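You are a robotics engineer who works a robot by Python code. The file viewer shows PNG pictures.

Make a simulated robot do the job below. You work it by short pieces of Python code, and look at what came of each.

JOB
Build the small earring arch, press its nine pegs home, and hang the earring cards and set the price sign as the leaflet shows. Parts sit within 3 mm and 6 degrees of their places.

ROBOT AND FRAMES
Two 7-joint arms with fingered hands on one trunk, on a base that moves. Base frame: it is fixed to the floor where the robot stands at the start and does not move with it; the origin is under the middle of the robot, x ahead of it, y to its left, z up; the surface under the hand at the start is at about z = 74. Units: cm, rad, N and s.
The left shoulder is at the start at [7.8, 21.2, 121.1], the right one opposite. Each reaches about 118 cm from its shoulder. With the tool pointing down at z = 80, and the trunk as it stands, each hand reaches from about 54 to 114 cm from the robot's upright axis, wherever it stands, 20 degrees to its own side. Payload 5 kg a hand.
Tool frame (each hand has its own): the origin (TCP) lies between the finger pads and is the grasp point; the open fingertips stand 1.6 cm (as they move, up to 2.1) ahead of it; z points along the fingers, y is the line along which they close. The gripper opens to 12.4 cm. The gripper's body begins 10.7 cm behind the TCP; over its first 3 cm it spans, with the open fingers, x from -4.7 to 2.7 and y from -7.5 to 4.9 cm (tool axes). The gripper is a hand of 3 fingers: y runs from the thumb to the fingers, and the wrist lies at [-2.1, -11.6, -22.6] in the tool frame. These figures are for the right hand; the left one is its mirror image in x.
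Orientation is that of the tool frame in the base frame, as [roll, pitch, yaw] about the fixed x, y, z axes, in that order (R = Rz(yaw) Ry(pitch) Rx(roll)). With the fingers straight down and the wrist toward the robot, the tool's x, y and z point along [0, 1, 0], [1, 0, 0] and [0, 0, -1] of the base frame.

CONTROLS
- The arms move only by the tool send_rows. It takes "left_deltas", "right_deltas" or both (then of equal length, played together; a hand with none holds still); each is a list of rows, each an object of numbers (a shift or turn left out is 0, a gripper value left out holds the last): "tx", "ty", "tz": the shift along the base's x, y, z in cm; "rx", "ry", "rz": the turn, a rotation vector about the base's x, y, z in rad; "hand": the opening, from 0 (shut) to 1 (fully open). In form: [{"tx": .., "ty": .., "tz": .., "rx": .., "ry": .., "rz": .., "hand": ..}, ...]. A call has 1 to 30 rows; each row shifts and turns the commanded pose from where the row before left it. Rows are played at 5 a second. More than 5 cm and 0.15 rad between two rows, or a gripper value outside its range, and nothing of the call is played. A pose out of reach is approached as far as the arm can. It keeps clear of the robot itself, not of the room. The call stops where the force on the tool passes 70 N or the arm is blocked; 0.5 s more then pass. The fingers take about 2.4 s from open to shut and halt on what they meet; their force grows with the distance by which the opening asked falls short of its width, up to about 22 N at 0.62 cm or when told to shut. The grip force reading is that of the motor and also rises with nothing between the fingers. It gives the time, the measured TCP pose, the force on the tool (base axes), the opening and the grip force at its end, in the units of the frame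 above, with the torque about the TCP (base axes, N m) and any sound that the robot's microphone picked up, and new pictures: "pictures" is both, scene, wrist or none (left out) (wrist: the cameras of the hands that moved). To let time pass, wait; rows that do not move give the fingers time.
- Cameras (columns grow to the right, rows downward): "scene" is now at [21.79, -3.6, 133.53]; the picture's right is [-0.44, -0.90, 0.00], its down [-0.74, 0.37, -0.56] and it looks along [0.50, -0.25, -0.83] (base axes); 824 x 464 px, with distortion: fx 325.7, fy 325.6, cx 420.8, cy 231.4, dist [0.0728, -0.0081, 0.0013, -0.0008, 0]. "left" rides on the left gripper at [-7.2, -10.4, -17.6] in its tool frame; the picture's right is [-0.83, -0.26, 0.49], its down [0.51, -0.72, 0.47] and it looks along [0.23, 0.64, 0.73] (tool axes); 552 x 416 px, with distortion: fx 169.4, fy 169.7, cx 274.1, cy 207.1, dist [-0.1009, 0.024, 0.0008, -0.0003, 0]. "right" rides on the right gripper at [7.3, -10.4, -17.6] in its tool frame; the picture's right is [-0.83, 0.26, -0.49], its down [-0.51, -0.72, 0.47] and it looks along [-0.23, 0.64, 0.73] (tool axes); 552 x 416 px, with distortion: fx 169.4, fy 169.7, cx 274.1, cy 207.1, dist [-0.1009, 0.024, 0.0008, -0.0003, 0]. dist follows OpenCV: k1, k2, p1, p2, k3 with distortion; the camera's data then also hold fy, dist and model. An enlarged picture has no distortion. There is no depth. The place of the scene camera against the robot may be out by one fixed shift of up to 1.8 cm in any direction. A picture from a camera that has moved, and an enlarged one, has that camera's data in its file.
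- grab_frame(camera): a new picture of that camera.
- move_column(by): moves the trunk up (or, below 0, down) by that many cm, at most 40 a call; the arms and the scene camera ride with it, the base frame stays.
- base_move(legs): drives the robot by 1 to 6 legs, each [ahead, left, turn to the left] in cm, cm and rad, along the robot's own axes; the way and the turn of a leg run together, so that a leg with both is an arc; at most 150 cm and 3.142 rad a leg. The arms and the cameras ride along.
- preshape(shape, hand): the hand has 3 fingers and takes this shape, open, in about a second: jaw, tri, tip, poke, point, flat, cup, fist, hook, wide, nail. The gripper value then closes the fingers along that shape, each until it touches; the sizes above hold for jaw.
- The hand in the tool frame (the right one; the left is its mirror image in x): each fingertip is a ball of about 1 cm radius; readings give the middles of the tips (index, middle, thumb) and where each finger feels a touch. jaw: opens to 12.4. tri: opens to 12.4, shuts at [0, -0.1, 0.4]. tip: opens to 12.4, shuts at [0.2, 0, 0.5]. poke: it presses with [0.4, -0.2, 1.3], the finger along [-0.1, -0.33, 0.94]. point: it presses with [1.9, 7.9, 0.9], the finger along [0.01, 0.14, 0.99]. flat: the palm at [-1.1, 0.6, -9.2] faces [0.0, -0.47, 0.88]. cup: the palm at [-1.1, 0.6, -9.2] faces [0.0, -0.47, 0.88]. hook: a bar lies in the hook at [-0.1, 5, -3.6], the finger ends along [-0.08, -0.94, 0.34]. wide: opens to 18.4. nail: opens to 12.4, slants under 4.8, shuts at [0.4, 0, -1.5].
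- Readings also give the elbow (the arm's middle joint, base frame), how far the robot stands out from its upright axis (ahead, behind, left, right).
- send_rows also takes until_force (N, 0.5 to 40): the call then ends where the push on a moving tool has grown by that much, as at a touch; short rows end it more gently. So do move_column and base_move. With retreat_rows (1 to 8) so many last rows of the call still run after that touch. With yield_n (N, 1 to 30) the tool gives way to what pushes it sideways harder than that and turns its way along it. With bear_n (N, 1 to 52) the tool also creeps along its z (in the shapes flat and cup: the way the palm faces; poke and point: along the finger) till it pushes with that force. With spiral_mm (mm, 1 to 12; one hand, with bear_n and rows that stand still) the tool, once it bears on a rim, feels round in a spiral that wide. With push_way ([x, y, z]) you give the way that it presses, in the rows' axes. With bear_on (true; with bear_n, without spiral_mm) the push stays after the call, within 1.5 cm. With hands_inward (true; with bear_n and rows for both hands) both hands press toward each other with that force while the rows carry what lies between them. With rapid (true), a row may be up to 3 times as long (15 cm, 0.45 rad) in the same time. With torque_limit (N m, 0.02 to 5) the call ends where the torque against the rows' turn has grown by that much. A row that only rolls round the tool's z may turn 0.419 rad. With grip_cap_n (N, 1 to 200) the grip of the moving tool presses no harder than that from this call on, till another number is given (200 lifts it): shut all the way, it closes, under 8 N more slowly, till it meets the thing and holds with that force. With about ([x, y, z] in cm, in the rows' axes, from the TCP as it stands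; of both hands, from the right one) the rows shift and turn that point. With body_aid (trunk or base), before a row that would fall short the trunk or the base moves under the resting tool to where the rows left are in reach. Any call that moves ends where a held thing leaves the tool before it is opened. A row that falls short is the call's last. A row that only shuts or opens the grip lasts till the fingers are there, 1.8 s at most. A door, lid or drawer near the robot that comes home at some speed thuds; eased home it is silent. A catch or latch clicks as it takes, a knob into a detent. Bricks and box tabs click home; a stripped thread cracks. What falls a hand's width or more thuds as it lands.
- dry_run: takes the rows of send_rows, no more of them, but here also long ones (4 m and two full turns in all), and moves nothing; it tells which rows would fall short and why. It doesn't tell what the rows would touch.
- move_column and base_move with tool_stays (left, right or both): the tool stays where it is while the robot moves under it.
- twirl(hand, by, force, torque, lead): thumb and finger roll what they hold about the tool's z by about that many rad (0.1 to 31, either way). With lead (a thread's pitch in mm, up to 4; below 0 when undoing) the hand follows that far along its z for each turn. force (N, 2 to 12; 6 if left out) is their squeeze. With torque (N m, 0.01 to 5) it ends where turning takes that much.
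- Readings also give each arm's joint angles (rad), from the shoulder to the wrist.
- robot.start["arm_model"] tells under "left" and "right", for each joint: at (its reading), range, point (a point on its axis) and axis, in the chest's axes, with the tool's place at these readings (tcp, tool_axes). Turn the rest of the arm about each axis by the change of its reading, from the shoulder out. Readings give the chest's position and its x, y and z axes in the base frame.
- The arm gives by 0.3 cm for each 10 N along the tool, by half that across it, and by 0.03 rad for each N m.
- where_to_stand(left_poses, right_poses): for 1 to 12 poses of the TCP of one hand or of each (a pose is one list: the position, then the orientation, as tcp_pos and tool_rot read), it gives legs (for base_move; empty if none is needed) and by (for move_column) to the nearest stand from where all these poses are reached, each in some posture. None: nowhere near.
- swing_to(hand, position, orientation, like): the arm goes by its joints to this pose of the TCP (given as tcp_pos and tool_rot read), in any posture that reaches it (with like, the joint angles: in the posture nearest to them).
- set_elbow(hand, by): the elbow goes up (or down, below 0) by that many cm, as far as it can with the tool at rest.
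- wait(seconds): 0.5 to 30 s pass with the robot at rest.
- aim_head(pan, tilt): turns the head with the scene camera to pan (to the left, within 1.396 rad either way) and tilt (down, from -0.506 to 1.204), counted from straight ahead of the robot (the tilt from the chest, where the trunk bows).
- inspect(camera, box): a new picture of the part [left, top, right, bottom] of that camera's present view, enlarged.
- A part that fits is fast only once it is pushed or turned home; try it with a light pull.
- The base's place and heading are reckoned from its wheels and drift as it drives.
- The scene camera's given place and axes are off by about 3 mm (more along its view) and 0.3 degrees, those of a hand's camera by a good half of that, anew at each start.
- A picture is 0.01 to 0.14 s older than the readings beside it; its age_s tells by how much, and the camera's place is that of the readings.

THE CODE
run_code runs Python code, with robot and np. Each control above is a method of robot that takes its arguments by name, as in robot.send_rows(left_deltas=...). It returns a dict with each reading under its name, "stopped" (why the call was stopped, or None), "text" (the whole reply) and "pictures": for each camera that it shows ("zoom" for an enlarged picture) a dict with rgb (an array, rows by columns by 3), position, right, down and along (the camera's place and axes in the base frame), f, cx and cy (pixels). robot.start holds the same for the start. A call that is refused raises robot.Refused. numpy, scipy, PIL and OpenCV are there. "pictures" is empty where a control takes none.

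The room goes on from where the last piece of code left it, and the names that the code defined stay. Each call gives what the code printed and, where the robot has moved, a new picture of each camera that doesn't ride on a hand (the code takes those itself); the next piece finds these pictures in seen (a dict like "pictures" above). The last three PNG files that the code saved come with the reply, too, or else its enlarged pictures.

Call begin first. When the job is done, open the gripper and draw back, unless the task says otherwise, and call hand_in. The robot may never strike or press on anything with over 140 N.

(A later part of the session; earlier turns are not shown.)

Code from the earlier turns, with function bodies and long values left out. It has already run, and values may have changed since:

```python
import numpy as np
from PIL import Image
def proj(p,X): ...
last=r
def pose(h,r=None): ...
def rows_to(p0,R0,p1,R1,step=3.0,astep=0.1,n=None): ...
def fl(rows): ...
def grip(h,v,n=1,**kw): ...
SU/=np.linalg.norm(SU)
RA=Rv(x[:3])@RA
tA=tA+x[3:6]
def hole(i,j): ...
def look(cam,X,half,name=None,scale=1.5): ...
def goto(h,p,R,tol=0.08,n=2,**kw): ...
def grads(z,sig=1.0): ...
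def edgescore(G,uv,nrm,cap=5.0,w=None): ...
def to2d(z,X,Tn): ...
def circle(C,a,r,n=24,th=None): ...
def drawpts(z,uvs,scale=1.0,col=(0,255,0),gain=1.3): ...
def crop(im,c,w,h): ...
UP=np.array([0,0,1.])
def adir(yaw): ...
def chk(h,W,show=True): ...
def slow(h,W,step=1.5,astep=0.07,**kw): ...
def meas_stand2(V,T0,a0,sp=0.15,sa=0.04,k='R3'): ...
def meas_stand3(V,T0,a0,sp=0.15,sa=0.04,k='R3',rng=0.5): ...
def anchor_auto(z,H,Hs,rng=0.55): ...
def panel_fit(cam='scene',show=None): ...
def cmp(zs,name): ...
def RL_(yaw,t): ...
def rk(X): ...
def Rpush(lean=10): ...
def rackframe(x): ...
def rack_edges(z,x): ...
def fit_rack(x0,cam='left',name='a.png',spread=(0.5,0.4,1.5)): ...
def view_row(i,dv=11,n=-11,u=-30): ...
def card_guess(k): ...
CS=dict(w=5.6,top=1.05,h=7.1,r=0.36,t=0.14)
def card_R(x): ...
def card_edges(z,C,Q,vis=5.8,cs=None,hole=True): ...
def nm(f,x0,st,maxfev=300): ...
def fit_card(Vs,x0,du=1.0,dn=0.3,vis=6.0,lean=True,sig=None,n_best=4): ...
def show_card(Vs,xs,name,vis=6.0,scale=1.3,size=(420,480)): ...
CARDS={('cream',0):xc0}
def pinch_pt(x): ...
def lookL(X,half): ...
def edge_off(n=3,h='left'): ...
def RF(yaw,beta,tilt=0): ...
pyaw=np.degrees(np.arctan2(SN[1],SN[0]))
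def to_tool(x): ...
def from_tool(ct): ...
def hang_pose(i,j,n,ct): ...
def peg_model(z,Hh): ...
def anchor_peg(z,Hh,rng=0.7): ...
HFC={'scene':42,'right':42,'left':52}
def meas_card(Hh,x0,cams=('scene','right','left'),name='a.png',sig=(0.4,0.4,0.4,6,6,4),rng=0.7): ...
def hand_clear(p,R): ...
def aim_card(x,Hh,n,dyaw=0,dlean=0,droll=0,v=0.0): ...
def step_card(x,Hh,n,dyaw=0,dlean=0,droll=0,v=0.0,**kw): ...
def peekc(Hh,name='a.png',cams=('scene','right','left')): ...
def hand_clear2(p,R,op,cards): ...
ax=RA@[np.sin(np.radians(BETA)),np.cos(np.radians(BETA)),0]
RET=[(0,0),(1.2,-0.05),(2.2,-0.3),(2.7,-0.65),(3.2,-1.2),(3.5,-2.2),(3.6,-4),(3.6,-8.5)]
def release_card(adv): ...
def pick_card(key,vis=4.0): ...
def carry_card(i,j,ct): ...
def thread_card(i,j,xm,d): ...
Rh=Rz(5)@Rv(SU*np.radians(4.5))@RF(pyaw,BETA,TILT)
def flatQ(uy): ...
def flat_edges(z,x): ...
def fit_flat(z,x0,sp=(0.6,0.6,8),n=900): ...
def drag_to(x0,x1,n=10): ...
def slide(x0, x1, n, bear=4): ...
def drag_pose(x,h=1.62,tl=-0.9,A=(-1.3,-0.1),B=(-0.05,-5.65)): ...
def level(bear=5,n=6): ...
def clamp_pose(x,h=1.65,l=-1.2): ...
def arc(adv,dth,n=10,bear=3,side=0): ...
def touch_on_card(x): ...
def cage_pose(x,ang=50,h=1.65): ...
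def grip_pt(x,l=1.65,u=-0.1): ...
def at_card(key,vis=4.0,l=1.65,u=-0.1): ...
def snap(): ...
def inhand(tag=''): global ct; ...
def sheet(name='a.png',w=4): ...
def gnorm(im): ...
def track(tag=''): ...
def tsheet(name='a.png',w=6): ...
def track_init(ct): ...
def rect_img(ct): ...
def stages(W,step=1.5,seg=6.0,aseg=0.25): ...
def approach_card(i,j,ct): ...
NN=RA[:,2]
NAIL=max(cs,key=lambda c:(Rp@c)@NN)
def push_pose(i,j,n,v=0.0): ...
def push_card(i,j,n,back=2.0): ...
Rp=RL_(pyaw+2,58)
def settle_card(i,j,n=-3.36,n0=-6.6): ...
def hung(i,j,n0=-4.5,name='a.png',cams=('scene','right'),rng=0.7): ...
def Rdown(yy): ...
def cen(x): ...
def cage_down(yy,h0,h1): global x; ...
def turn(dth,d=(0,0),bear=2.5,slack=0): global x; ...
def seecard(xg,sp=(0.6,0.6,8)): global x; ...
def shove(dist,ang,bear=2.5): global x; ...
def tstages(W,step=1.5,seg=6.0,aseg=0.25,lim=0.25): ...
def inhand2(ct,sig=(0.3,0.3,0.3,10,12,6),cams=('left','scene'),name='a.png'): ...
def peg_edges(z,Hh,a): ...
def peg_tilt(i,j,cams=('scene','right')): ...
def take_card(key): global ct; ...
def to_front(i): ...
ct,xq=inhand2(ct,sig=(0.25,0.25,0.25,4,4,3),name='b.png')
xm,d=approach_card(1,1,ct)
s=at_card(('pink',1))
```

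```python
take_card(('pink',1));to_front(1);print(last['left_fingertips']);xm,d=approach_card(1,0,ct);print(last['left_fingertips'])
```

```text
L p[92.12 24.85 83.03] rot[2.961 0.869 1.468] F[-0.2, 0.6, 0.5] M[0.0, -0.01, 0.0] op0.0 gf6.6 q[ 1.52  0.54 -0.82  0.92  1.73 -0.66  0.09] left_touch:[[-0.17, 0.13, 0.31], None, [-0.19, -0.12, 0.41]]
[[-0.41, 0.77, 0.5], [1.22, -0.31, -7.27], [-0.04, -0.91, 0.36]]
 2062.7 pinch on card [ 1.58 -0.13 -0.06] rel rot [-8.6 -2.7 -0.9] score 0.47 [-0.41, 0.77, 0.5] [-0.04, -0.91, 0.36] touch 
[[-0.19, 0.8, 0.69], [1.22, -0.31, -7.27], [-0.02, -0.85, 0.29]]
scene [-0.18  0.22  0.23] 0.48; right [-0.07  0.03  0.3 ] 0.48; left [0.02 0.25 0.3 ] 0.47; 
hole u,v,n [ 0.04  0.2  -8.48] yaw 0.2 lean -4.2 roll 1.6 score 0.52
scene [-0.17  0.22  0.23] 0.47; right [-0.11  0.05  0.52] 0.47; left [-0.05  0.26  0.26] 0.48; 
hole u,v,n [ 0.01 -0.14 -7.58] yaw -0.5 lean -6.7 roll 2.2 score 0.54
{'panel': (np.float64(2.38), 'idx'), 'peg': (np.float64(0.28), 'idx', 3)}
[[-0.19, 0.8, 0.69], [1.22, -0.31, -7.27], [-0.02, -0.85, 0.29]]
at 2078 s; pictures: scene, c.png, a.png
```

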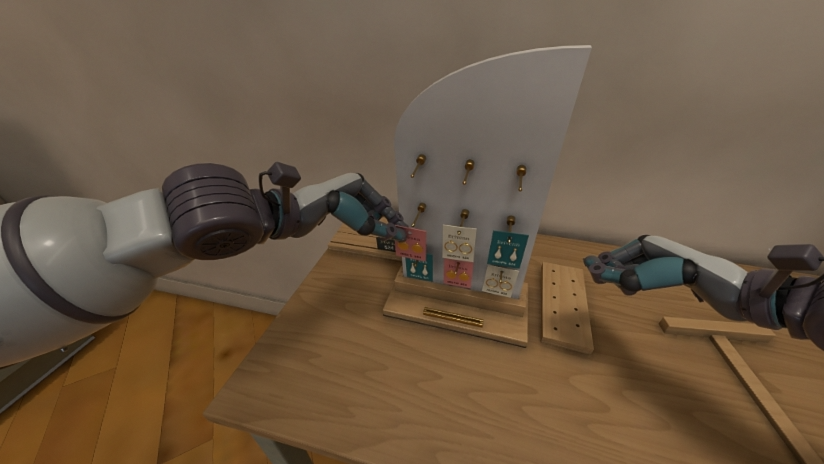

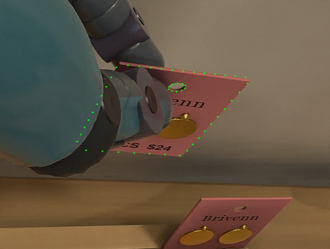

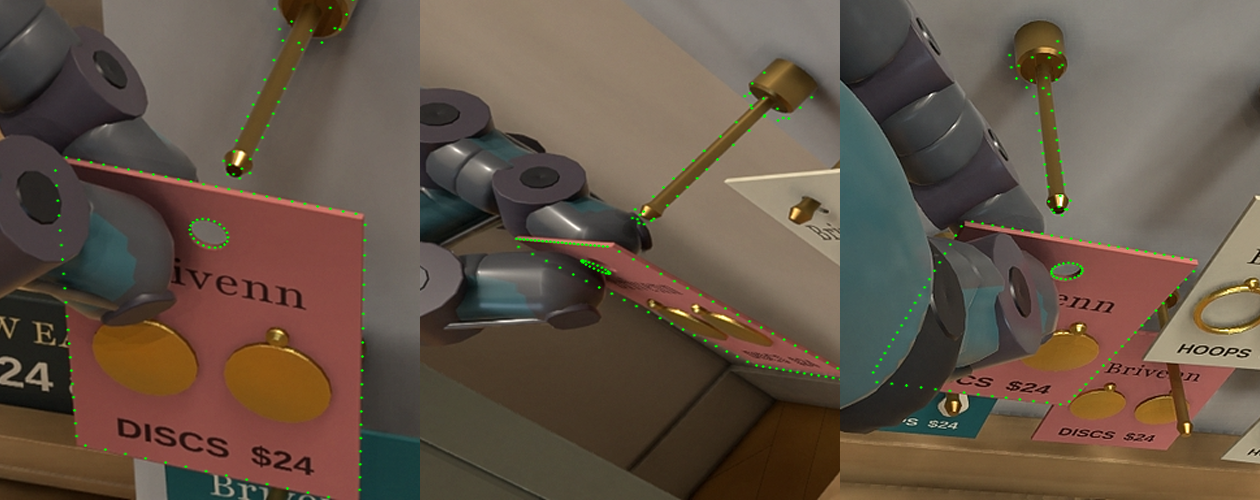

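```python
d[1]=-0.07;thread_card(1,0,xm,d)
```

```text
L p[59.43 15.74 99.57] rot[3.025 0.875 1.56 ] F[-0.1, 0.5, 0.5] M[0.04, -0.01, 0.01] op0.0 gf6.0 q[ 1.37  1.07 -0.87  2.19  0.91 -0.75  1.49] left_touch:[[-0.22, 0.07, 0.47], None, [-0.18, -0.04, 0.37]]
at 2081 s; pictures: scene, a.png
```

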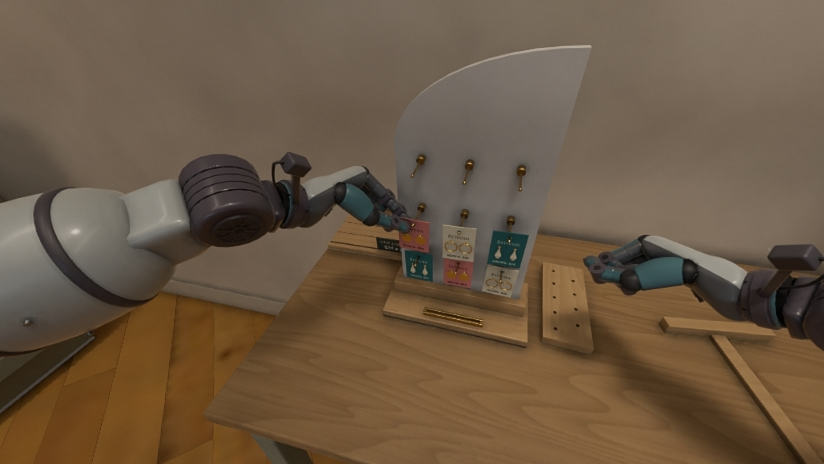

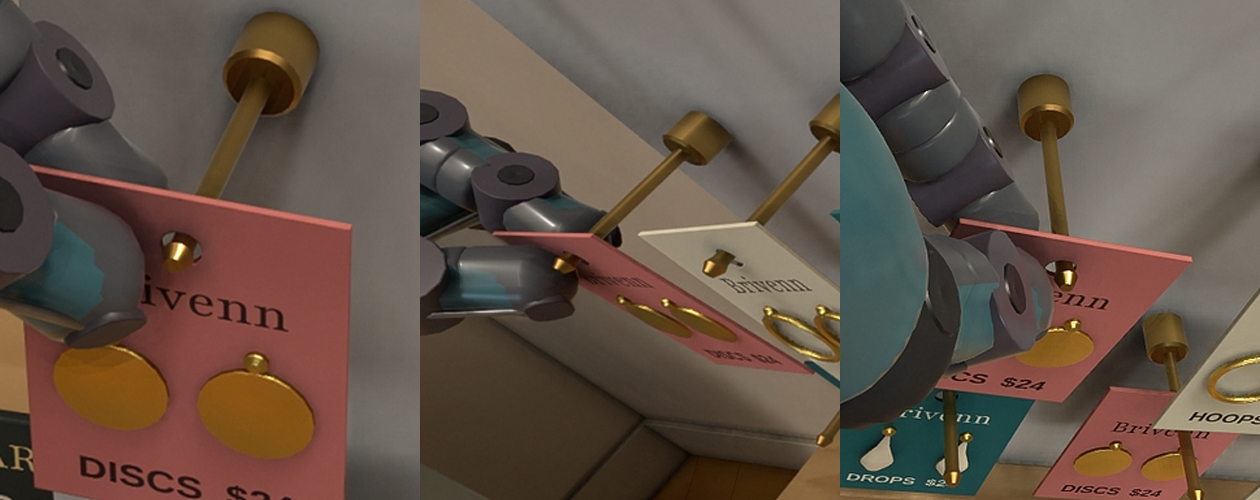

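```python
release_card(0.8); xh=hung(1,0,-4.7,rng=0.45)
grip('left',0.14,2);slow('left',[push_pose(1,0,-13.5),push_pose(1,0,-9)],2.0,0.1);print(last['left_opening'],last['left_fingertips'])
```

```text
op 0.89 None
L p[ 52.17  19.45 101.57] rot[3.025 0.875 1.562] F[0.6, 0.6, 0.9] M[0.0, 0.02, 0.01] op0.89 gf0.0 q[ 1.29  1.27 -0.81  2.36  0.94 -0.69  1.56]
scene [-0.16  0.2   0.22] 0.32; right [-0.06  0.04  0.28] 0.35; 
hole u,v,n [-0.05 -0.05 -4.59] yaw -1.3 lean -2.4 roll 0.4 score 0.58
L p[ 54.4   14.12 100.2 ] rot[-3.141 -1.017 -0.096] F[-0.2, 0.0, -1.0] M[0.0, 0.0, 0.0] op1.66 gf0.1 q[ 1.72  1.11 -1.28  2.4   0.73 -0.68 -0.44]
1.66 [[-0.2, 1.92, 0.45], [1.27, -0.39, -5.7], [0.03, -1.9, 0.35]]
at 2098 s; pictures: scene, a.png
```

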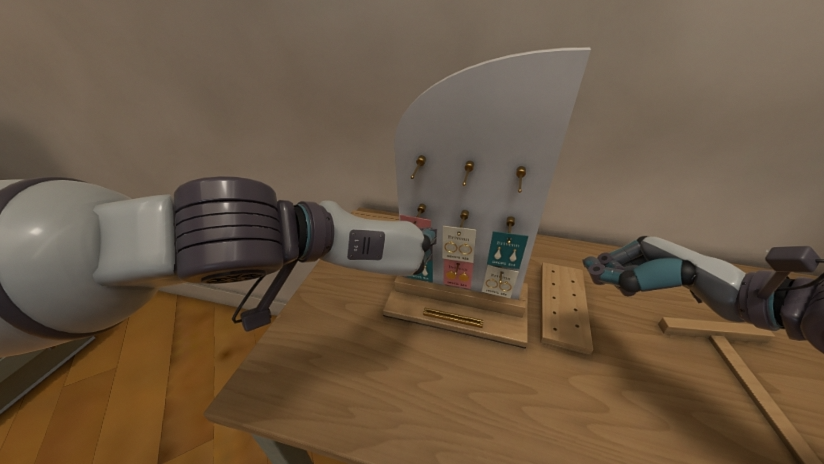

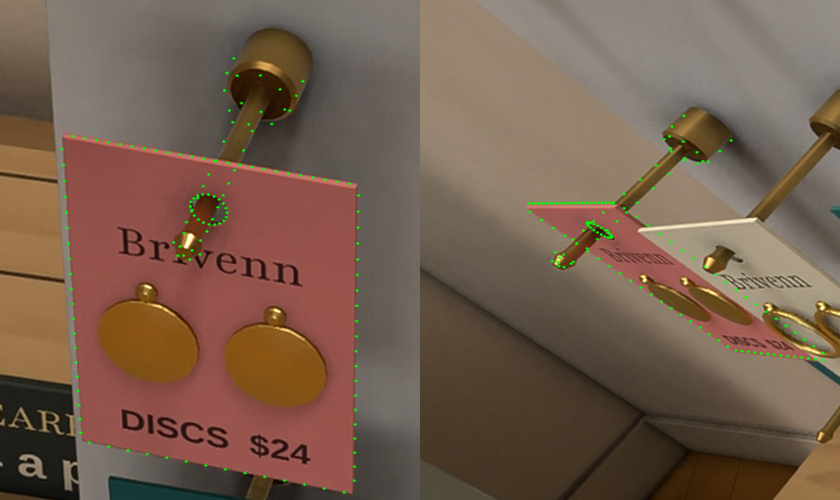

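```python
def push_pose(i,j,n,v=-0.2): return hole(i,j)+RA@[0,v,n-0.07]-Rp@NAIL,Rp
def pegpts(z,Hh,a):
    T=Hh+a*0.9;v=T-a*4-z['position'];v/=np.linalg.norm(v);n=np.cross(a,v);n/=np.linalg.norm(n);X=[];Tn=[];Wt=[]
    for r_,s0,s1,k,w in [(0.69,1.0,2.0,8,1.0),(0.2,2.6,4.6,8,0.6),(0.2,4.7,6.35,10,0.8)]:
        for sg in (-1,1): s=np.linspace(s0,s1,k);X.append(T-s[:,None]*a+sg*r_*n);Tn.append(np.tile(a,(k,1)));Wt+=[w]*k
    for s,r_,k,w in [(2.15,0.66,24,1.2),(6.95,0.16,8,1.5),(6.72,0.27,10,1.5)]:
        c,t=circle(T-s*a,a,r_,k);X.append(c);Tn.append(t);Wt+=[w]*k
    return np.vstack(X),np.vstack(Tn),np.array(Wt)
def hidden(z,X,C,Q):
    o=Q.T@(z['position']-C);P=(X-C)@Q;t=o[2]/(o[2]-P[:,2]+1e-9);I=o+t[:,None]*(P-o);return (t>0)&(t<1)&(abs(I[:,0])<2.8)&(I[:,1]<1.1)&(I[:,1]>-6.5)
OTH={}
def meas_hung(i,j,n0=-3.4,cams=('scene','right'),sn=0.25):
    Hh=hole(i,j);Z=[look(c,Hh-NN*3-UP*1.8,HFC[c]+14) for c in cams];G=[(grads(z,1.0),grads(z,2.5)) for z in Z];K=len(Z)
    y0=np.r_[n0,0,-1.8,0,0,-2.2,np.zeros(2*K)];sg=np.r_[sn,4,1.5,1.5,1.2,1.2,[0.2]*2*K]
    oth=[(hole(*k)+RA@[0,-0.3,v],card_R([0,0,0,pyaw,-1.8,0])) for k,v in OTH.items() if k!=(i,j)]
    def md(y,n_):
        z=Z[n_];a=RA@np.array([-np.radians(y[4]),-np.radians(y[5]),1.0]);a/=np.linalg.norm(a);H=Hh+z['right']*y[6+2*n_]+z['down']*y[7+2*n_]
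        C=H+a*y[0]-UP*0.13;Q=card_R([0,0,0,pyaw+y[1],y[2],y[3]]);X,Tn,w=pegpts(z,H,a);return z,C,Q,X,Tn,w
    vis=[]
    for n_ in range(K):
        z,C,Q,X,Tn,w=md(y0,n_);h=hidden(z,X,C,Q)
        for Co,Qo in oth: h|=hidden(z,X,Co,Qo)
        vis.append(~h)
    def f(y,k=0):
        s=0
        for n_ in range(K):
            z,C,Q,X,Tn,w=md(y,n_);m=vis[n_];s+=0.5*edgescore(G[n_][k],*to2d(z,X[m],Tn[m]),4.0 if k==0 else 2.0,w[m])+0.5*edgescore(G[n_][k],*card_edges(z,C,Q,CS['h']),cap=4.0 if k==0 else 2.0)
        return -s/K+0.002*(((y-y0)/sg)**2).sum()
    rg=np.random.default_rng(0);c=[y0+rg.normal(0,1,len(y0))*sg*0.8 for _ in range(900)];c.sort(key=lambda y:f(y,1));st=np.r_[.08,1.5,1,1,.8,.8,[.07]*2*K]
    b=min((nm(f,nm(lambda y:f(y,1),y,st,450).x,st/2,600) for y in c[:4]),key=lambda s:s.fun);y=b.x
    print((i,j),'n %.2f yaw %.1f lean %.1f roll %.1f | peg left %.1f up %.1f'%tuple(y[:6]),y[6:].round(2),'score',round(-b.fun,2))
    ims=[]
    for n_ in range(K):
        z,C,Q,X,Tn,w=md(y,n_);m=vis[n_];ims.append(crop(drawpts(z,[to2d(z,X[m],Tn[m])[0][::2],card_edges(z,C,Q,CS['h'])[0][::2]],1.0),proj(z,[C-UP*1.2])[0],300,400))
    return y,np.hstack(ims)
def meas_row(i,n0=-3.4,name='a.png',cams=('scene','right')):
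    o=[meas_hung(i,j,n0,cams) for j in range(3)];I=np.hstack([a[1] for a in o]);k=len(cams)
    Image.fromarray(np.vstack([np.hstack([a[1][:,300*c:300*(c+1)] for a in o]) for c in range(k)])).save(name);return [a[0] for a in o]
for j in (0,1,2): settle_card(1,j,-3.6,-6.9)
OTH.update({(0,j):-3.35 for j in range(3)});OTH.update({(1,j):-3.6 for j in range(3)})
slow('left',[push_pose(1,2,-12),push_pose(1,0,-14,0),(push_pose(1,0,-14,0)[0]+SU*8,Rp)],2.5,0.1)
Y1=meas_row(1,-3.6)
```

```text
pushed, err [-0.06 -0.02 -0.12] [-0.7, 0.2, 0.7] None None
L p[ 53.01   6.51 100.2 ] rot[-3.135 -1.015 -0.111] F[0.0, -0.3, -0.7] M[0.02, 0.03, 0.02] op1.66 gf0.0 q[ 1.71  0.92 -1.26  2.42  0.61 -0.87 -0.33]
pushed, err [ 0.04 -0.21 -0.09] [-0.1, 0.0, -1.0] None None
L p[51.95 -1.38 99.91] rot[-3.135 -1.012 -0.108] F[1.2, 0.9, -0.2] M[0.01, 0.0, 0.05] op1.66 gf0.0 q[ 1.7   0.7  -1.28  2.38  0.5  -1.03 -0.26]
pushed, err [-0.13  0.01  0.07] [0.5, -0.3, 0.0] None None
Traceback (most recent call last):
  File "code286", line 41, in <module>
    slow('left',[push_pose(1,2,-12),push_pose(1,0,-14,0),(push_pose(1,0,-14,0)[0]+SU*8,Rp)],2.5,0.1)
    ~~~~^^^^^^^^^^^^^^^^^^^^^^^^^^^^^^^^^^^^^^^^^^^^^^^^^^^^^^^^^^^^^^^^^^^^^^^^^^^^^^^^^^^^^^^^^^^^
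  File "code138", line 6, in slow
    if not t.startswith('every row'): raise RuntimeError(t)
                                      ^^^^^^^^^^^^^^^^^^^^^
RuntimeError: left hand would fall short: row 8 (row 8: joint 4 at its end (1 is at the shoulder); short by 2.4 cm and 0.0 rad; another posture of the arm reaches the last pose; with body_aid the robot looks for a place from which the rows are in reach)
left fingertips at the last pose, as now bent (base frame): [[50.4, 20.8, 99.6], [46.2, 23.5, 104.2], [50.7, 24.6, 99.9]]
at 2124 s; pictures: scene
```

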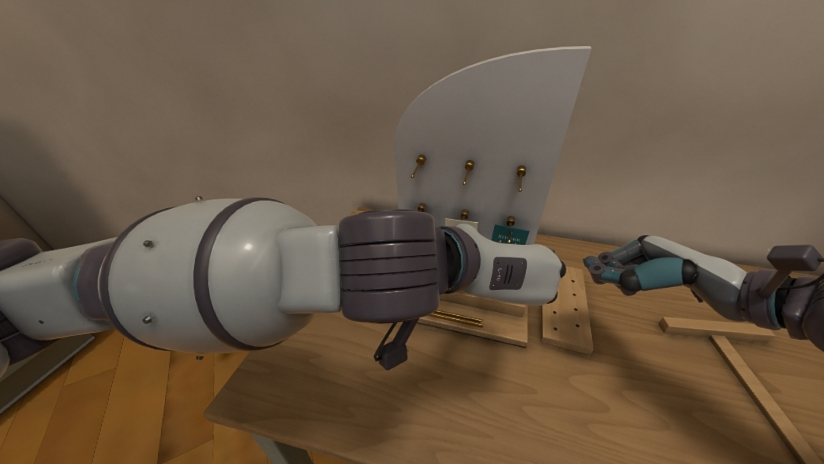

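```python
slow('left',[push_pose(1,2,-10),push_pose(1,0,-10,0),(push_pose(1,0,-10,0)[0]+SU*9,Rp)],2.5,0.1)
Y1=meas_row(1,-3.6)
```

```text
L p[ 54.37  23.13 100.09] rot[-3.142 -1.016 -0.105] F[-0.5, -0.4, -1.5] M[0.0, -0.02, -0.02] op1.66 gf0.1 q[ 1.77  1.34 -1.32  2.38  1.02 -0.48 -0.73]
(1, 0) n -3.58 yaw -0.2 lean -2.0 roll -0.2 | peg left 1.5 up -1.3 [-0.04  0.17 -0.26  0.19] score 0.53
(1, 1) n -3.71 yaw -0.2 lean -1.9 roll -1.2 | peg left 2.1 up -2.9 [-0.01  0.07 -0.17  0.07] score 0.54
(1, 2) n -3.57 yaw -0.5 lean -2.0 roll 2.1 | peg left -2.2 up -2.5 [-0.01  0.11 -0.13  0.1 ] score 0.49
at 2126 s; pictures: scene, a.png
```

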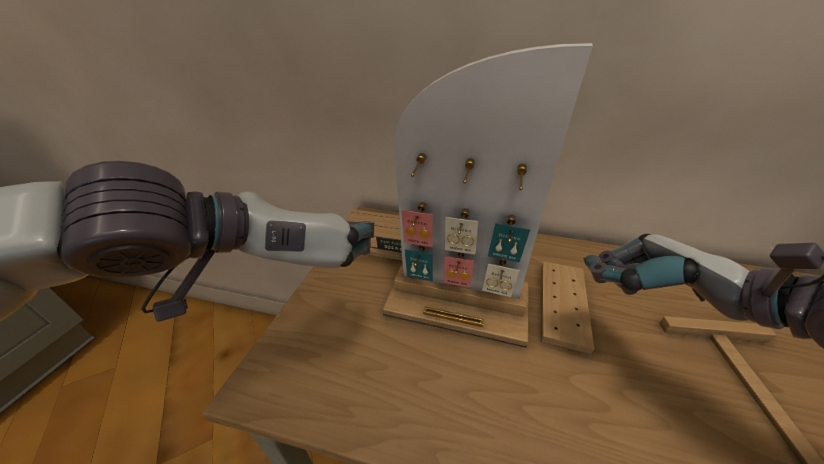

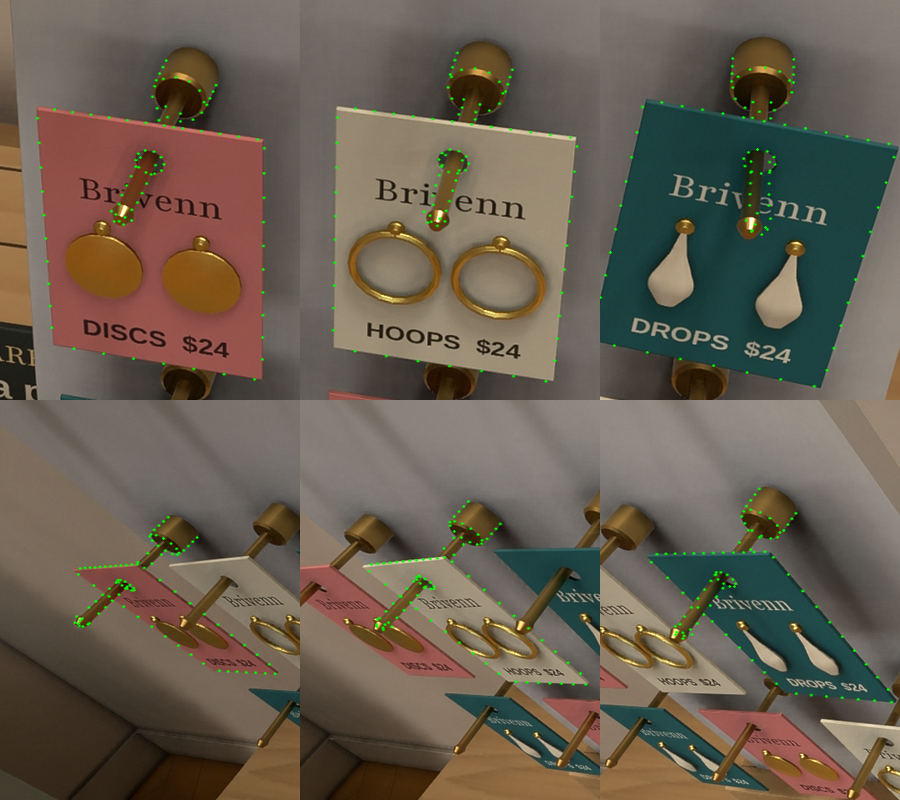

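```python
for j,n in ((0,-3.38),(1,-3.33),(2,-3.42)): settle_card(1,j,n,-6.9)
OTH.update({(1,j):-3.4 for j in range(3)})
slow('left',[push_pose(1,2,-10),push_pose(1,0,-10,0),(push_pose(1,0,-10,0)[0]+SU*9,Rp)],2.5,0.1)
Y1=meas_row(1,-3.4)
```

```text
L p[ 54.28  14.1  100.17] rot[-3.139 -1.011 -0.096] F[-0.9, -0.6, -0.8] M[-0.03, -0.01, 0.01] op1.66 gf0.0 q[ 1.73  1.11 -1.27  2.41  0.74 -0.7  -0.44]
pushed, err [-0.13  0.11 -0.13] [-0.7, 0.7, 0.1] None None
L p[ 53.19   6.31 100.02] rot[-3.137 -1.013 -0.106] F[0.8, 0.1, -0.5] M[0.02, 0.0, 0.01] op1.66 gf0.1 q[ 1.71  0.91 -1.27  2.41  0.6  -0.87 -0.33]
pushed, err [ 0.08  0.08 -0.02] [-0.2, -0.2, -0.9] None None
L p[51.95 -1.33 99.86] rot[-3.135 -1.011 -0.107] F[0.1, -0.6, 0.1] M[0.03, 0.0, 0.01] op1.66 gf0.0 q[ 1.7   0.7  -1.28  2.38  0.51 -1.03 -0.26]
pushed, err [ 0.01 -0.06  0.02] [0.1, 0.2, -0.1] None None
L p[ 54.43  23.22 100.23] rot[ 3.136 -1.012 -0.092] F[0.4, -0.4, 1.1] M[0.01, 0.04, 0.01] op1.66 gf0.1 q[ 1.74  1.34 -1.3   2.38  1.   -0.49 -0.71]
(1, 0) n -3.41 yaw -0.4 lean -2.2 roll -0.6 | peg left 1.1 up -1.3 [-0.1   0.16 -0.27  0.19] score 0.53
(1, 1) n -3.44 yaw -0.5 lean -1.9 roll -1.8 | peg left 2.8 up -2.4 [-0.01  0.08 -0.15  0.09] score 0.51
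(1, 2) n -3.41 yaw -1.0 lean -2.3 roll 2.2 | peg left -1.5 up -2.6 [ 0.02  0.09 -0.15  0.08] score 0.47
at 2157 s; pictures: scene, a.png
```

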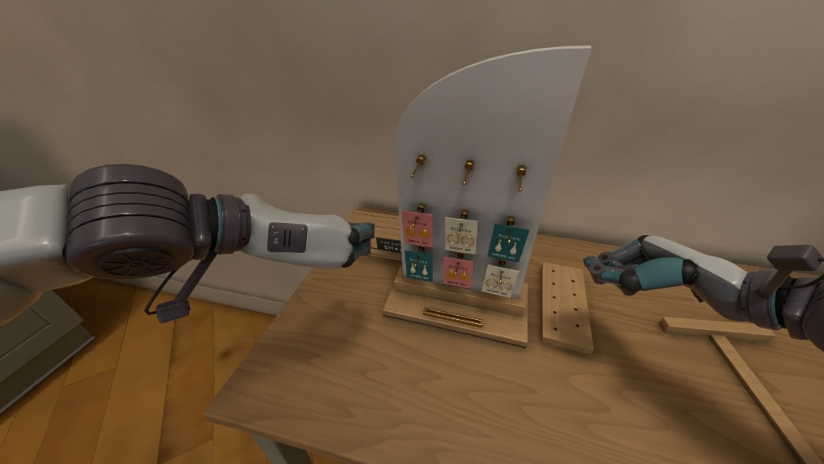

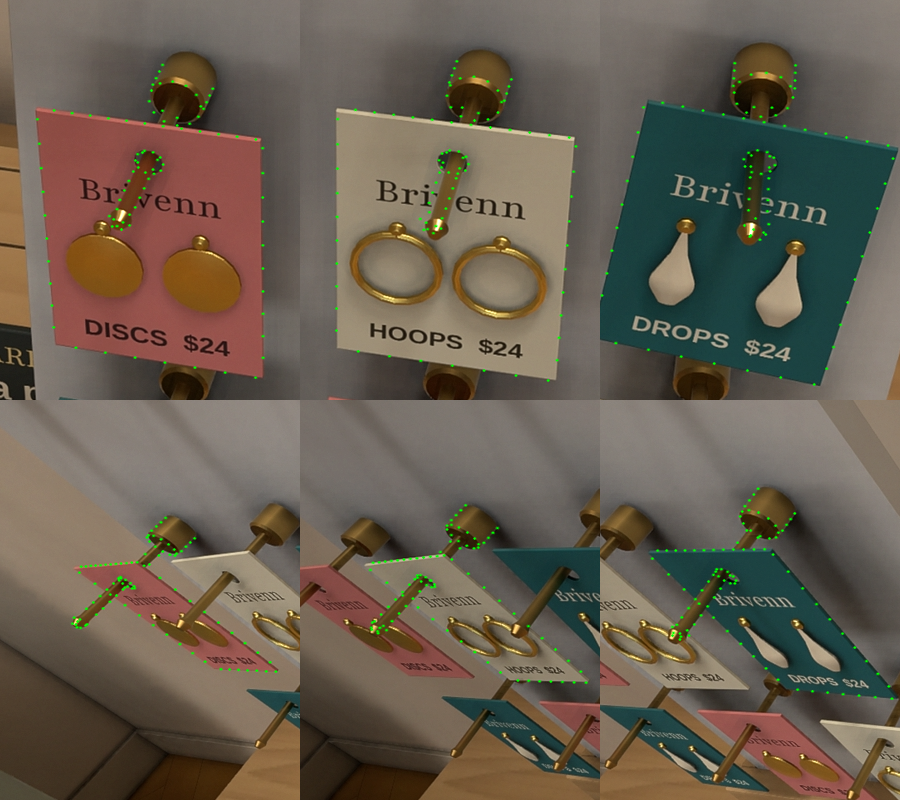

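```python
slow('left',[(tA+RA@[23,24,-12],Rh)],2.5,0.1)
chk('right',[view_row(2,11,-16,-30)])
chk('left',[(np.array([54,28,109.4]),Rh),hang_pose(2,0,-13.5,ct),hang_pose(2,2,-13.5,ct),hang_pose(2,2,-4.8,ct),(hang_pose(2,2,-13.3,ct)[0]+ax*3.6,Rh),(hang_pose(2,1,-13.3,ct)[0]+ax*3.6,Rh),(hang_pose(2,0,-13.3,ct)[0]+ax*3.6,Rh),push_pose(2,0,-12),push_pose(2,0,-9),push_pose(2,1,-9),push_pose(2,2,-9)])
print(last['chest position'])
```

```text
L p[54.81 29.3  99.94] rot[3.08  0.872 1.604] F[0.4, -0.7, 0.2] M[0.0, 0.04, 0.01] op1.66 gf0.1 q[ 1.53  1.46 -1.11  2.2   1.34 -0.46  1.2 ]
[ 2.25  1.38 -1.78  2.21  1.41 -0.49  1.3 ] 0.0 {'panel': (8.9, 'pip')}
[ 1.66  1.45 -1.01  2.25  1.44 -0.64  1.26] 0.0 {}
[ 1.68  1.25 -1.01  2.39  1.07 -0.83  1.66] 0.0 {'panel': (7.4, 'pip'), 'pegs': (4.8, 'pip', 6)}
[ 1.74  0.84 -1.08  2.42  0.78 -1.17  1.96] 0.0 {'panel': (7.2, 'pip'), 'pegs': (1.2, 'pip', 6)}
[ 1.76  0.78 -1.1   2.21  0.82 -1.07  1.83] 0.0 {'panel': (-1.5, 'pip'), 'pegs': (0.1, 'pip', 7)}
[ 1.77  0.91 -1.04  2.42  0.87 -1.13  1.91] 0.0 {'panel': (0.2, 'pip'), 'pegs': (0.3, 'pip', 7)}
[ 1.73  1.12 -1.    2.4   1.02 -0.97  1.76] 0.0 {'panel': (7.0, 'pip'), 'pegs': (2.7, 'pip', 6)}
[ 1.7   1.3  -0.98  2.35  1.2  -0.81  1.56] 0.0 {'panel': (7.0, 'pip'), 'pegs': (3.6, 'pip', 6)}
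[ 1.96  1.16 -1.27  2.48  0.97 -0.77 -0.44] 0.0 {'panel': (7.3, 'pip'), 'pegs': (6.1, 'pip', 6)}
[ 1.97  1.12 -1.28  2.41  0.99 -0.75 -0.48] 0.0 {'pegs': (5.7, 'pip', 7)}
[ 1.96  0.92 -1.28  2.41  0.83 -0.91 -0.3 ] 0.0 {'pegs': (5.5, 'pip', 7)}
[ 1.97  0.71 -1.3   2.38  0.72 -1.05 -0.19] 0.0 {'pegs': (5.5, 'pip', 8)}
[-4.41, 6.54, 119.77]
at 2162 s; pictures: scene
```

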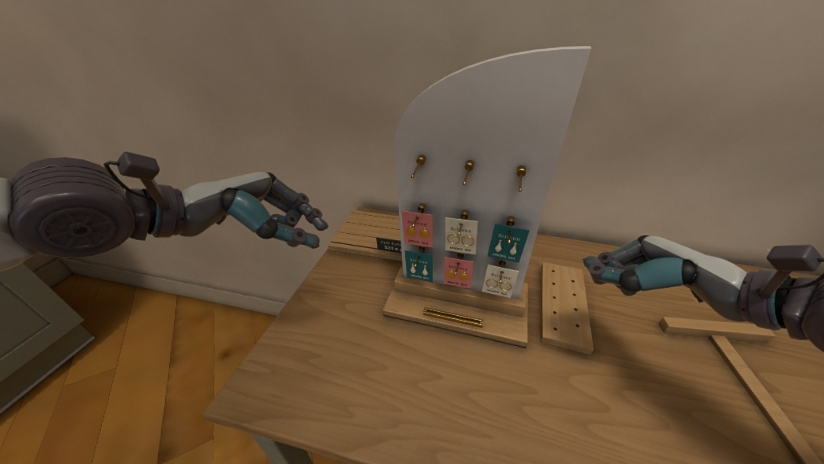

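```python
slow('right',[view_row(2,11,-16,-30)],3.5,0.1)
def dry(W,h='left'):
    p0,R0=pose(h);rows=[]
    for p,R in W: rows+=rows_to(p0,R0,p,R,6,0.3);p0,R0=p,R
    print(len(rows),robot.dry_run(**{h+'_deltas':fl(rows)})['text'])
dry([(np.array([54.5,28,109.4]),Rh),hang_pose(2,0,-12.8,ct),hang_pose(2,2,-12.8,ct),hang_pose(2,2,-4.8,ct),(hang_pose(2,2,-13.3,ct)[0]+ax*3.6,Rh),(hang_pose(2,0,-13.3,ct)[0]+ax*3.6,Rh),push_pose(2,0,-10),push_pose(2,2,-9)])
```

```text
R p[ 53.96 -14.38 103.23] rot[-3.077 -0.873  1.437] F[0.7, 0.5, -0.3] M[-0.03, 0.0, 0.04] op11.89 gf0.1 q[ 2.22  1.38 -1.74  2.21  1.41 -0.51  1.3 ]
25 every row is in reach
left fingertips at the last pose, as now bent (base frame): [[52.0, -3.3, 109.1], [47.8, -0.6, 113.7], [52.3, 0.4, 109.4]]
at 2163 s; pictures: scene
```

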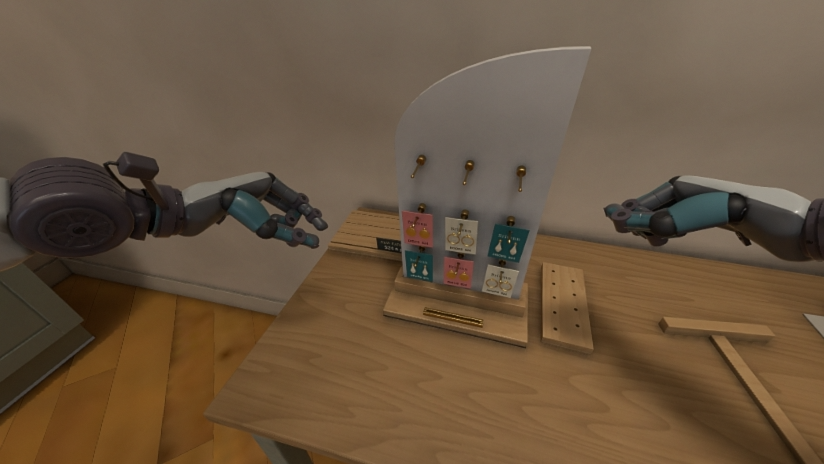

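```python
def approach_card(i,j,ct,nf=-12.8):
    stages([hang_pose(i,0,nf,ct)]+([hang_pose(i,j,nf,ct)] if j else []))
    p,R=hang_pose(i,j,-8.6,ct);goto('left',p-UP*0.3,R,step=1.0,until_force=2.5)
    Hh=hole(i,j);xm,d=meas_card(Hh,from_tool(ct))
    ct=step_card(xm,Hh,-7.7,float(np.clip(pyaw-xm[3],-4,4)),float(np.clip(-6.5-xm[4],-3,3)),0)
    xm,d=meas_card(Hh,from_tool(ct),sig=(0.2,0.2,0.2,2,2,2));print(hand_clear(*aim_card(xm,Hh,-4.8)),last['left_fingertips'])
    return xm,d
CARDS[('pink',2)][:2]=CARDS[('pink',1)][:2]-SU[:2]*7.9
s=at_card(('pink',2));assert s>0.38
```

```text
[ 1.53  1.47 -1.11  2.24  1.29 -0.47  1.26] 0.0 {}
[ 1.57  1.15 -1.01  1.63  1.83 -0.6   0.49] 0.0 {}
[ 1.64  0.65 -1.08  1.11  1.73 -0.55  0.37] 0.0 {'wall': (1.6, 'pip')}
[ 1.6   0.62 -1.06  1.07  1.76 -0.54  0.29] 0.0 {'wall': (1.6, 'pip')}
L p[90.45 20.85 85.86] rot[2.98  0.878 1.488] F[-0.2, -0.4, 0.2] M[-0.01, -0.01, 0.02] op2.0 gf0.0 q[ 1.62  0.63 -1.12  1.07  1.81 -0.51  0.3 ]
card ('pink', 2) [ 0.46  0.55 -0.02 -0.19 -0.1   0.35] 0.47
at 2168 s; pictures: scene, b.png
```

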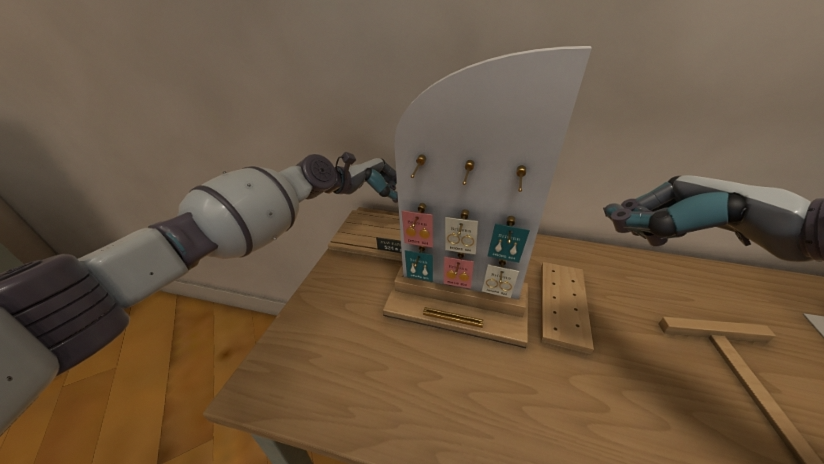

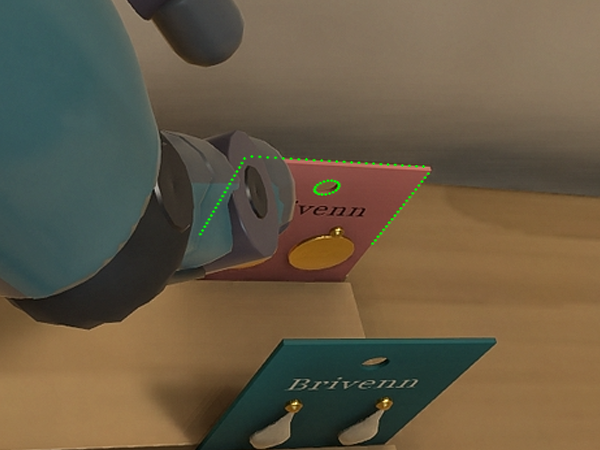

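```python
def to_front(i):
    p,R=pose('left');zz=max(92,hole(i,0)[2]);stages([(np.array([min(p[0],83),29.5,92.]),R),(np.array([70,30,(92+zz)/2]),R),(np.array([54.5,28,zz]),Rh)])
take_card(('pink',2));to_front(2);print(last['left_fingertips']);xm,d=approach_card(2,2,ct)
```

```text
L p[91.4  17.69 83.02] rot[2.969 0.868 1.478] F[0.4, -0.7, 0.2] M[-0.01, 0.02, 0.04] op0.0 gf6.1 q[ 1.61  0.56 -1.12  1.02  1.79 -0.48  0.27] left_touch:[[-0.15, 0.0, 0.38], None, [-0.2, -0.14, 0.38]]
[[-0.28, 0.76, 0.48], [1.26, -0.41, -7.04], [0.0, -0.91, 0.28]]
 2178.9 pinch on card [ 1.43 -0.07  0.02] rel rot [-8.8 -4.7 -0.1] score 0.51 [-0.28, 0.76, 0.48] [0.0, -0.91, 0.28] touch 
[[-0.35, 0.81, 0.54], [1.29, -0.38, -7.06], [-0.04, -0.78, 0.32]]
scene [0.01 0.35 0.21] 0.53; right [-0.03  0.28  0.41] 0.4; left [0.23 0.18 0.34] 0.61; 
hole u,v,n [ 0.32  0.06 -8.19] yaw -1.4 lean -10.6 roll 0.9 score 0.42
scene [-0.01  0.23  0.14] 0.42; right [-0.03  0.28  0.41] 0.4; left [0.1  0.34 0.49] 0.57; 
hole u,v,n [-0.01 -0.12 -7.78] yaw 0.9 lean -5.1 roll 0.4 score 0.43
{'panel': (np.float64(1.41), 'mid'), 'peg': (np.float64(-0.06), 'thb', 8)} [[-0.35, 0.81, 0.54], [1.29, -0.38, -7.06], [-0.04, -0.78, 0.32]]
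at 2201 s; pictures: scene, c.png, a.png
```

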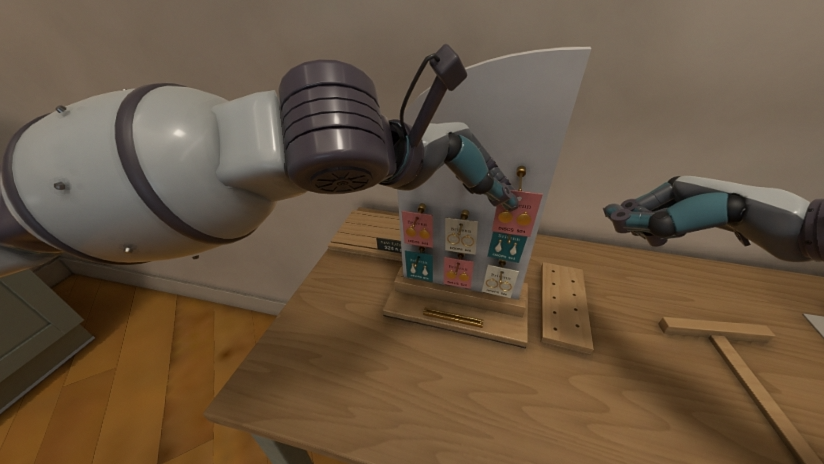

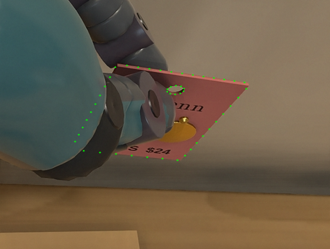

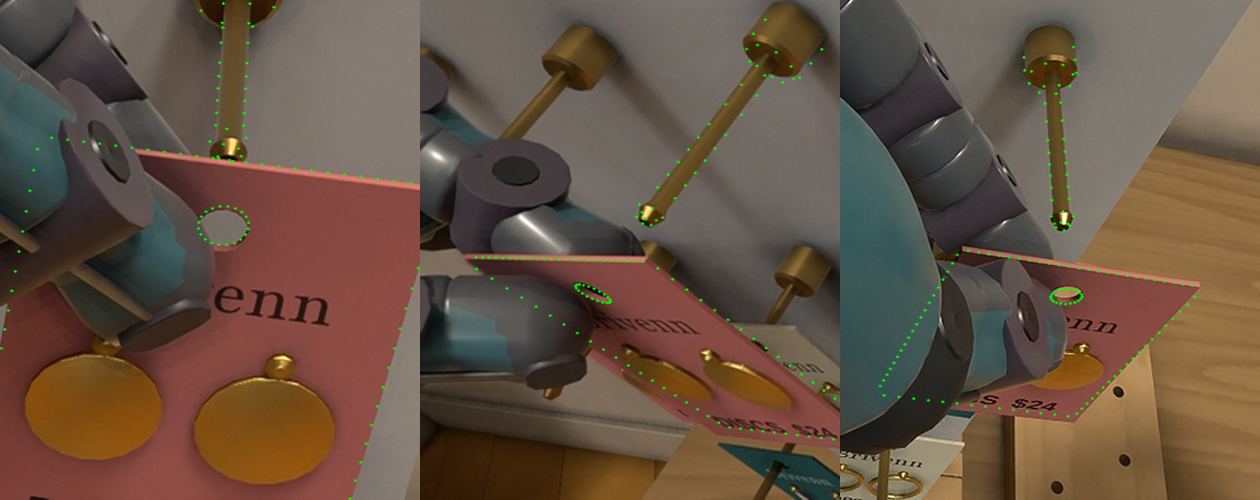

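```python
HFC0=dict(HFC);HFC['scene']=54
xg=xm.copy();xg[4]=-3;xm,d=meas_card(hole(2,2),xg,sig=(0.2,0.2,0.2,3,4,2));print(hand_clear(*aim_card(xm,hole(2,2),-4.8)))
```

```text
scene [-0.01  0.32  0.19] 0.43; right [-0.03  0.28  0.41] 0.42; left [0.1  0.35 0.51] 0.58; 
hole u,v,n [-0.   -0.03 -7.78] yaw 1.3 lean -2.9 roll 0.9 score 0.54
{'panel': (np.float64(1.41), 'mid'), 'peg': (np.float64(-0.03), 'thb', 8)}
at 2201 s; pictures: a.png
```

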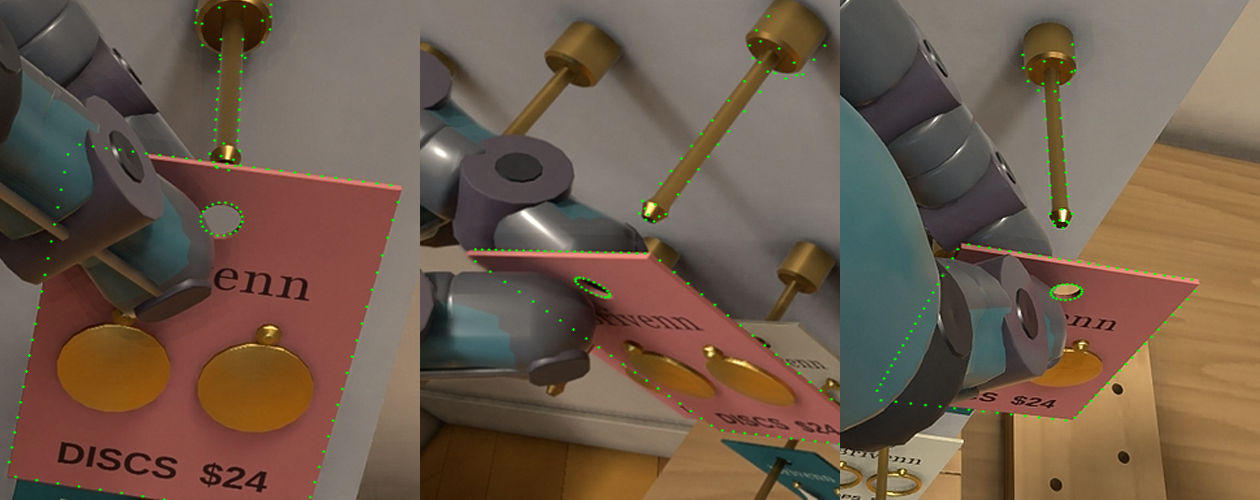

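```python
thread_card(2,2,xm,d)
```

```text
L p[ 57.15  -0.19 109.11] rot[-3.105  0.857  1.705] F[-1.1, -0.3, 0.8] M[0.02, 0.01, -0.02] op0.0 gf6.4 q[ 1.84  0.78 -1.17  2.22  0.86 -1.09  1.9 ] left_touch:[[-0.2, 0.1, 0.38], None, [-0.17, -0.03, 0.55]]
at 2204 s; pictures: scene, a.png
```

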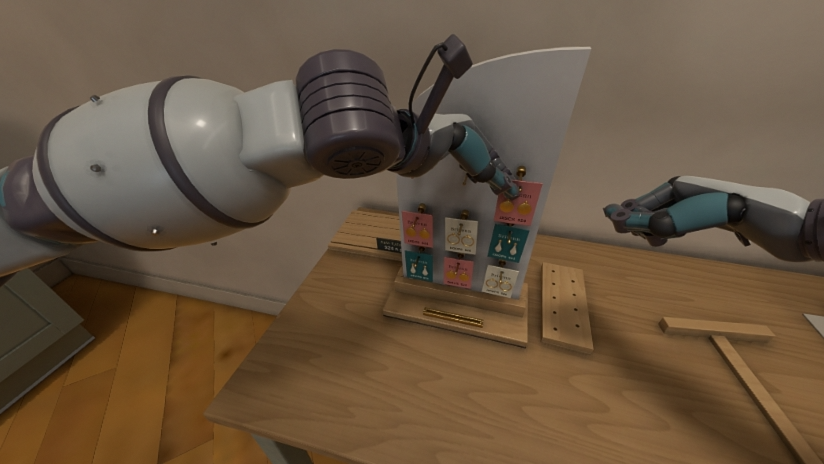

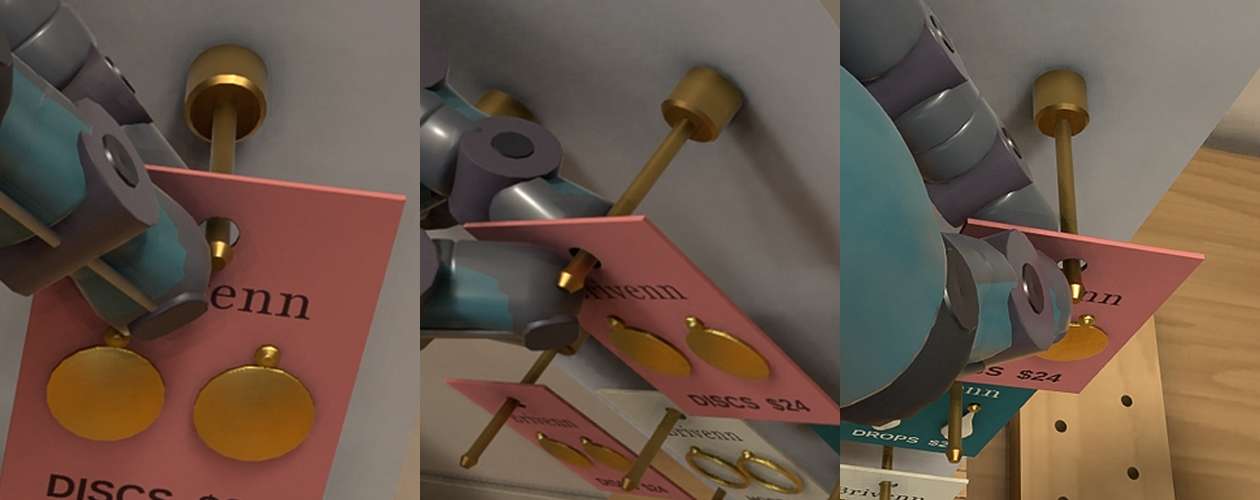

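```python
RET[-1]=(3.6,-7.8)
release_card(0.4); xh=hung(2,2,-4.8,rng=0.5)
```

```text
op 1.08 None
L p[ 50.14   3.73 111.1 ] rot[-3.104  0.858  1.706] F[0.4, -0.5, 0.2] M[0.0, -0.02, -0.01] op1.08 gf0.2 q[ 1.85  0.91 -1.13  2.4   0.92 -1.13  1.97]
scene [0.1  0.34 0.21] 0.34; right [-0.02  0.23  0.32] 0.25; 
hole u,v,n [ 0.08 -0.12 -4.79] yaw 2.4 lean -2.0 roll -1.7 score 0.57
at 2213 s; pictures: scene, a.png
```

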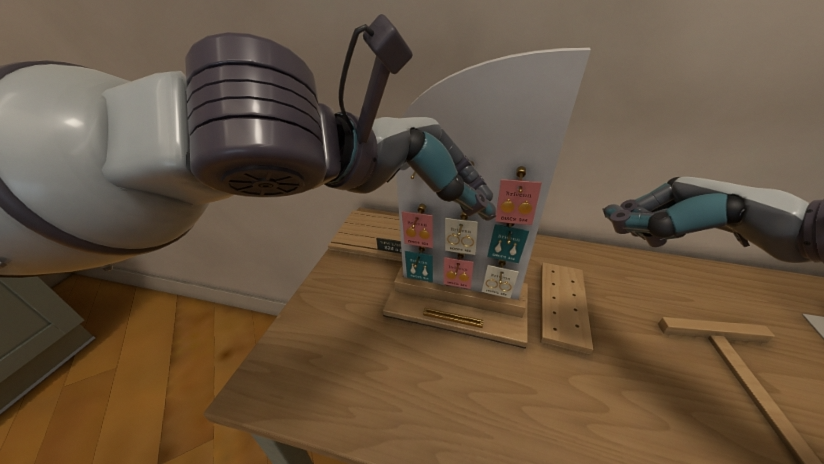

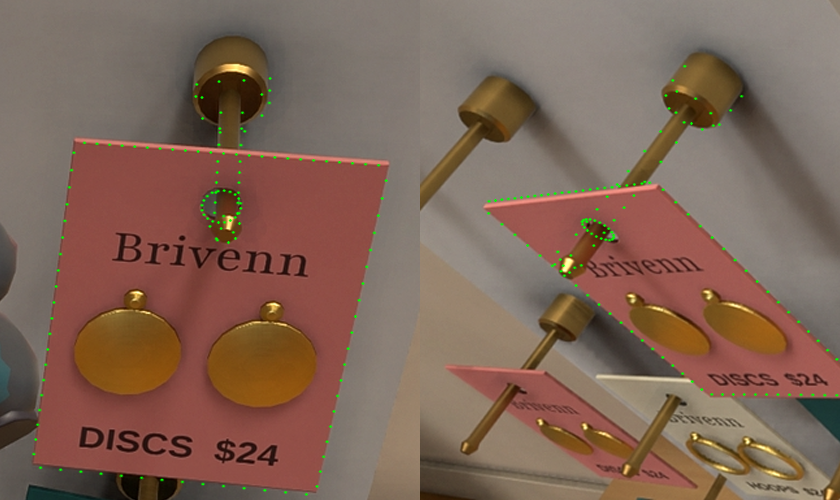

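```python
CARDS[('teal',2)][:2]=CARDS[('teal',1)][:2]-adir(90-6.2)[:2]*7.5
s=at_card(('teal',2));assert s>0.38
```

```text
[ 1.76  1.47 -1.09  2.24  1.5  -0.65  1.22] 0.0 {'panel': (6.6, 'pip'), 'pegs': (2.3, 'pip', 6)}
[ 1.61  1.16 -1.07  1.62  1.87 -0.57  0.48] 0.0 {}
[ 1.64  0.76 -1.17  1.29  1.71 -0.48  0.49] 0.0 {'wall': (6.0, 'pip')}
[ 1.59  0.74 -1.15  1.25  1.74 -0.46  0.41] 0.0 {'wall': (6.0, 'pip')}
L p[86.28 21.64 86.15] rot[2.961 0.873 1.465] F[0.4, 0.3, 1.2] M[0.03, 0.0, -0.01] op1.96 gf0.1 q[ 1.6   0.74 -1.16  1.25  1.74 -0.45  0.41]
card ('teal', 2) [-0.05  0.36 -0.03 -0.31 -0.84  0.03] 0.54
at 2219 s; pictures: scene, b.png
```

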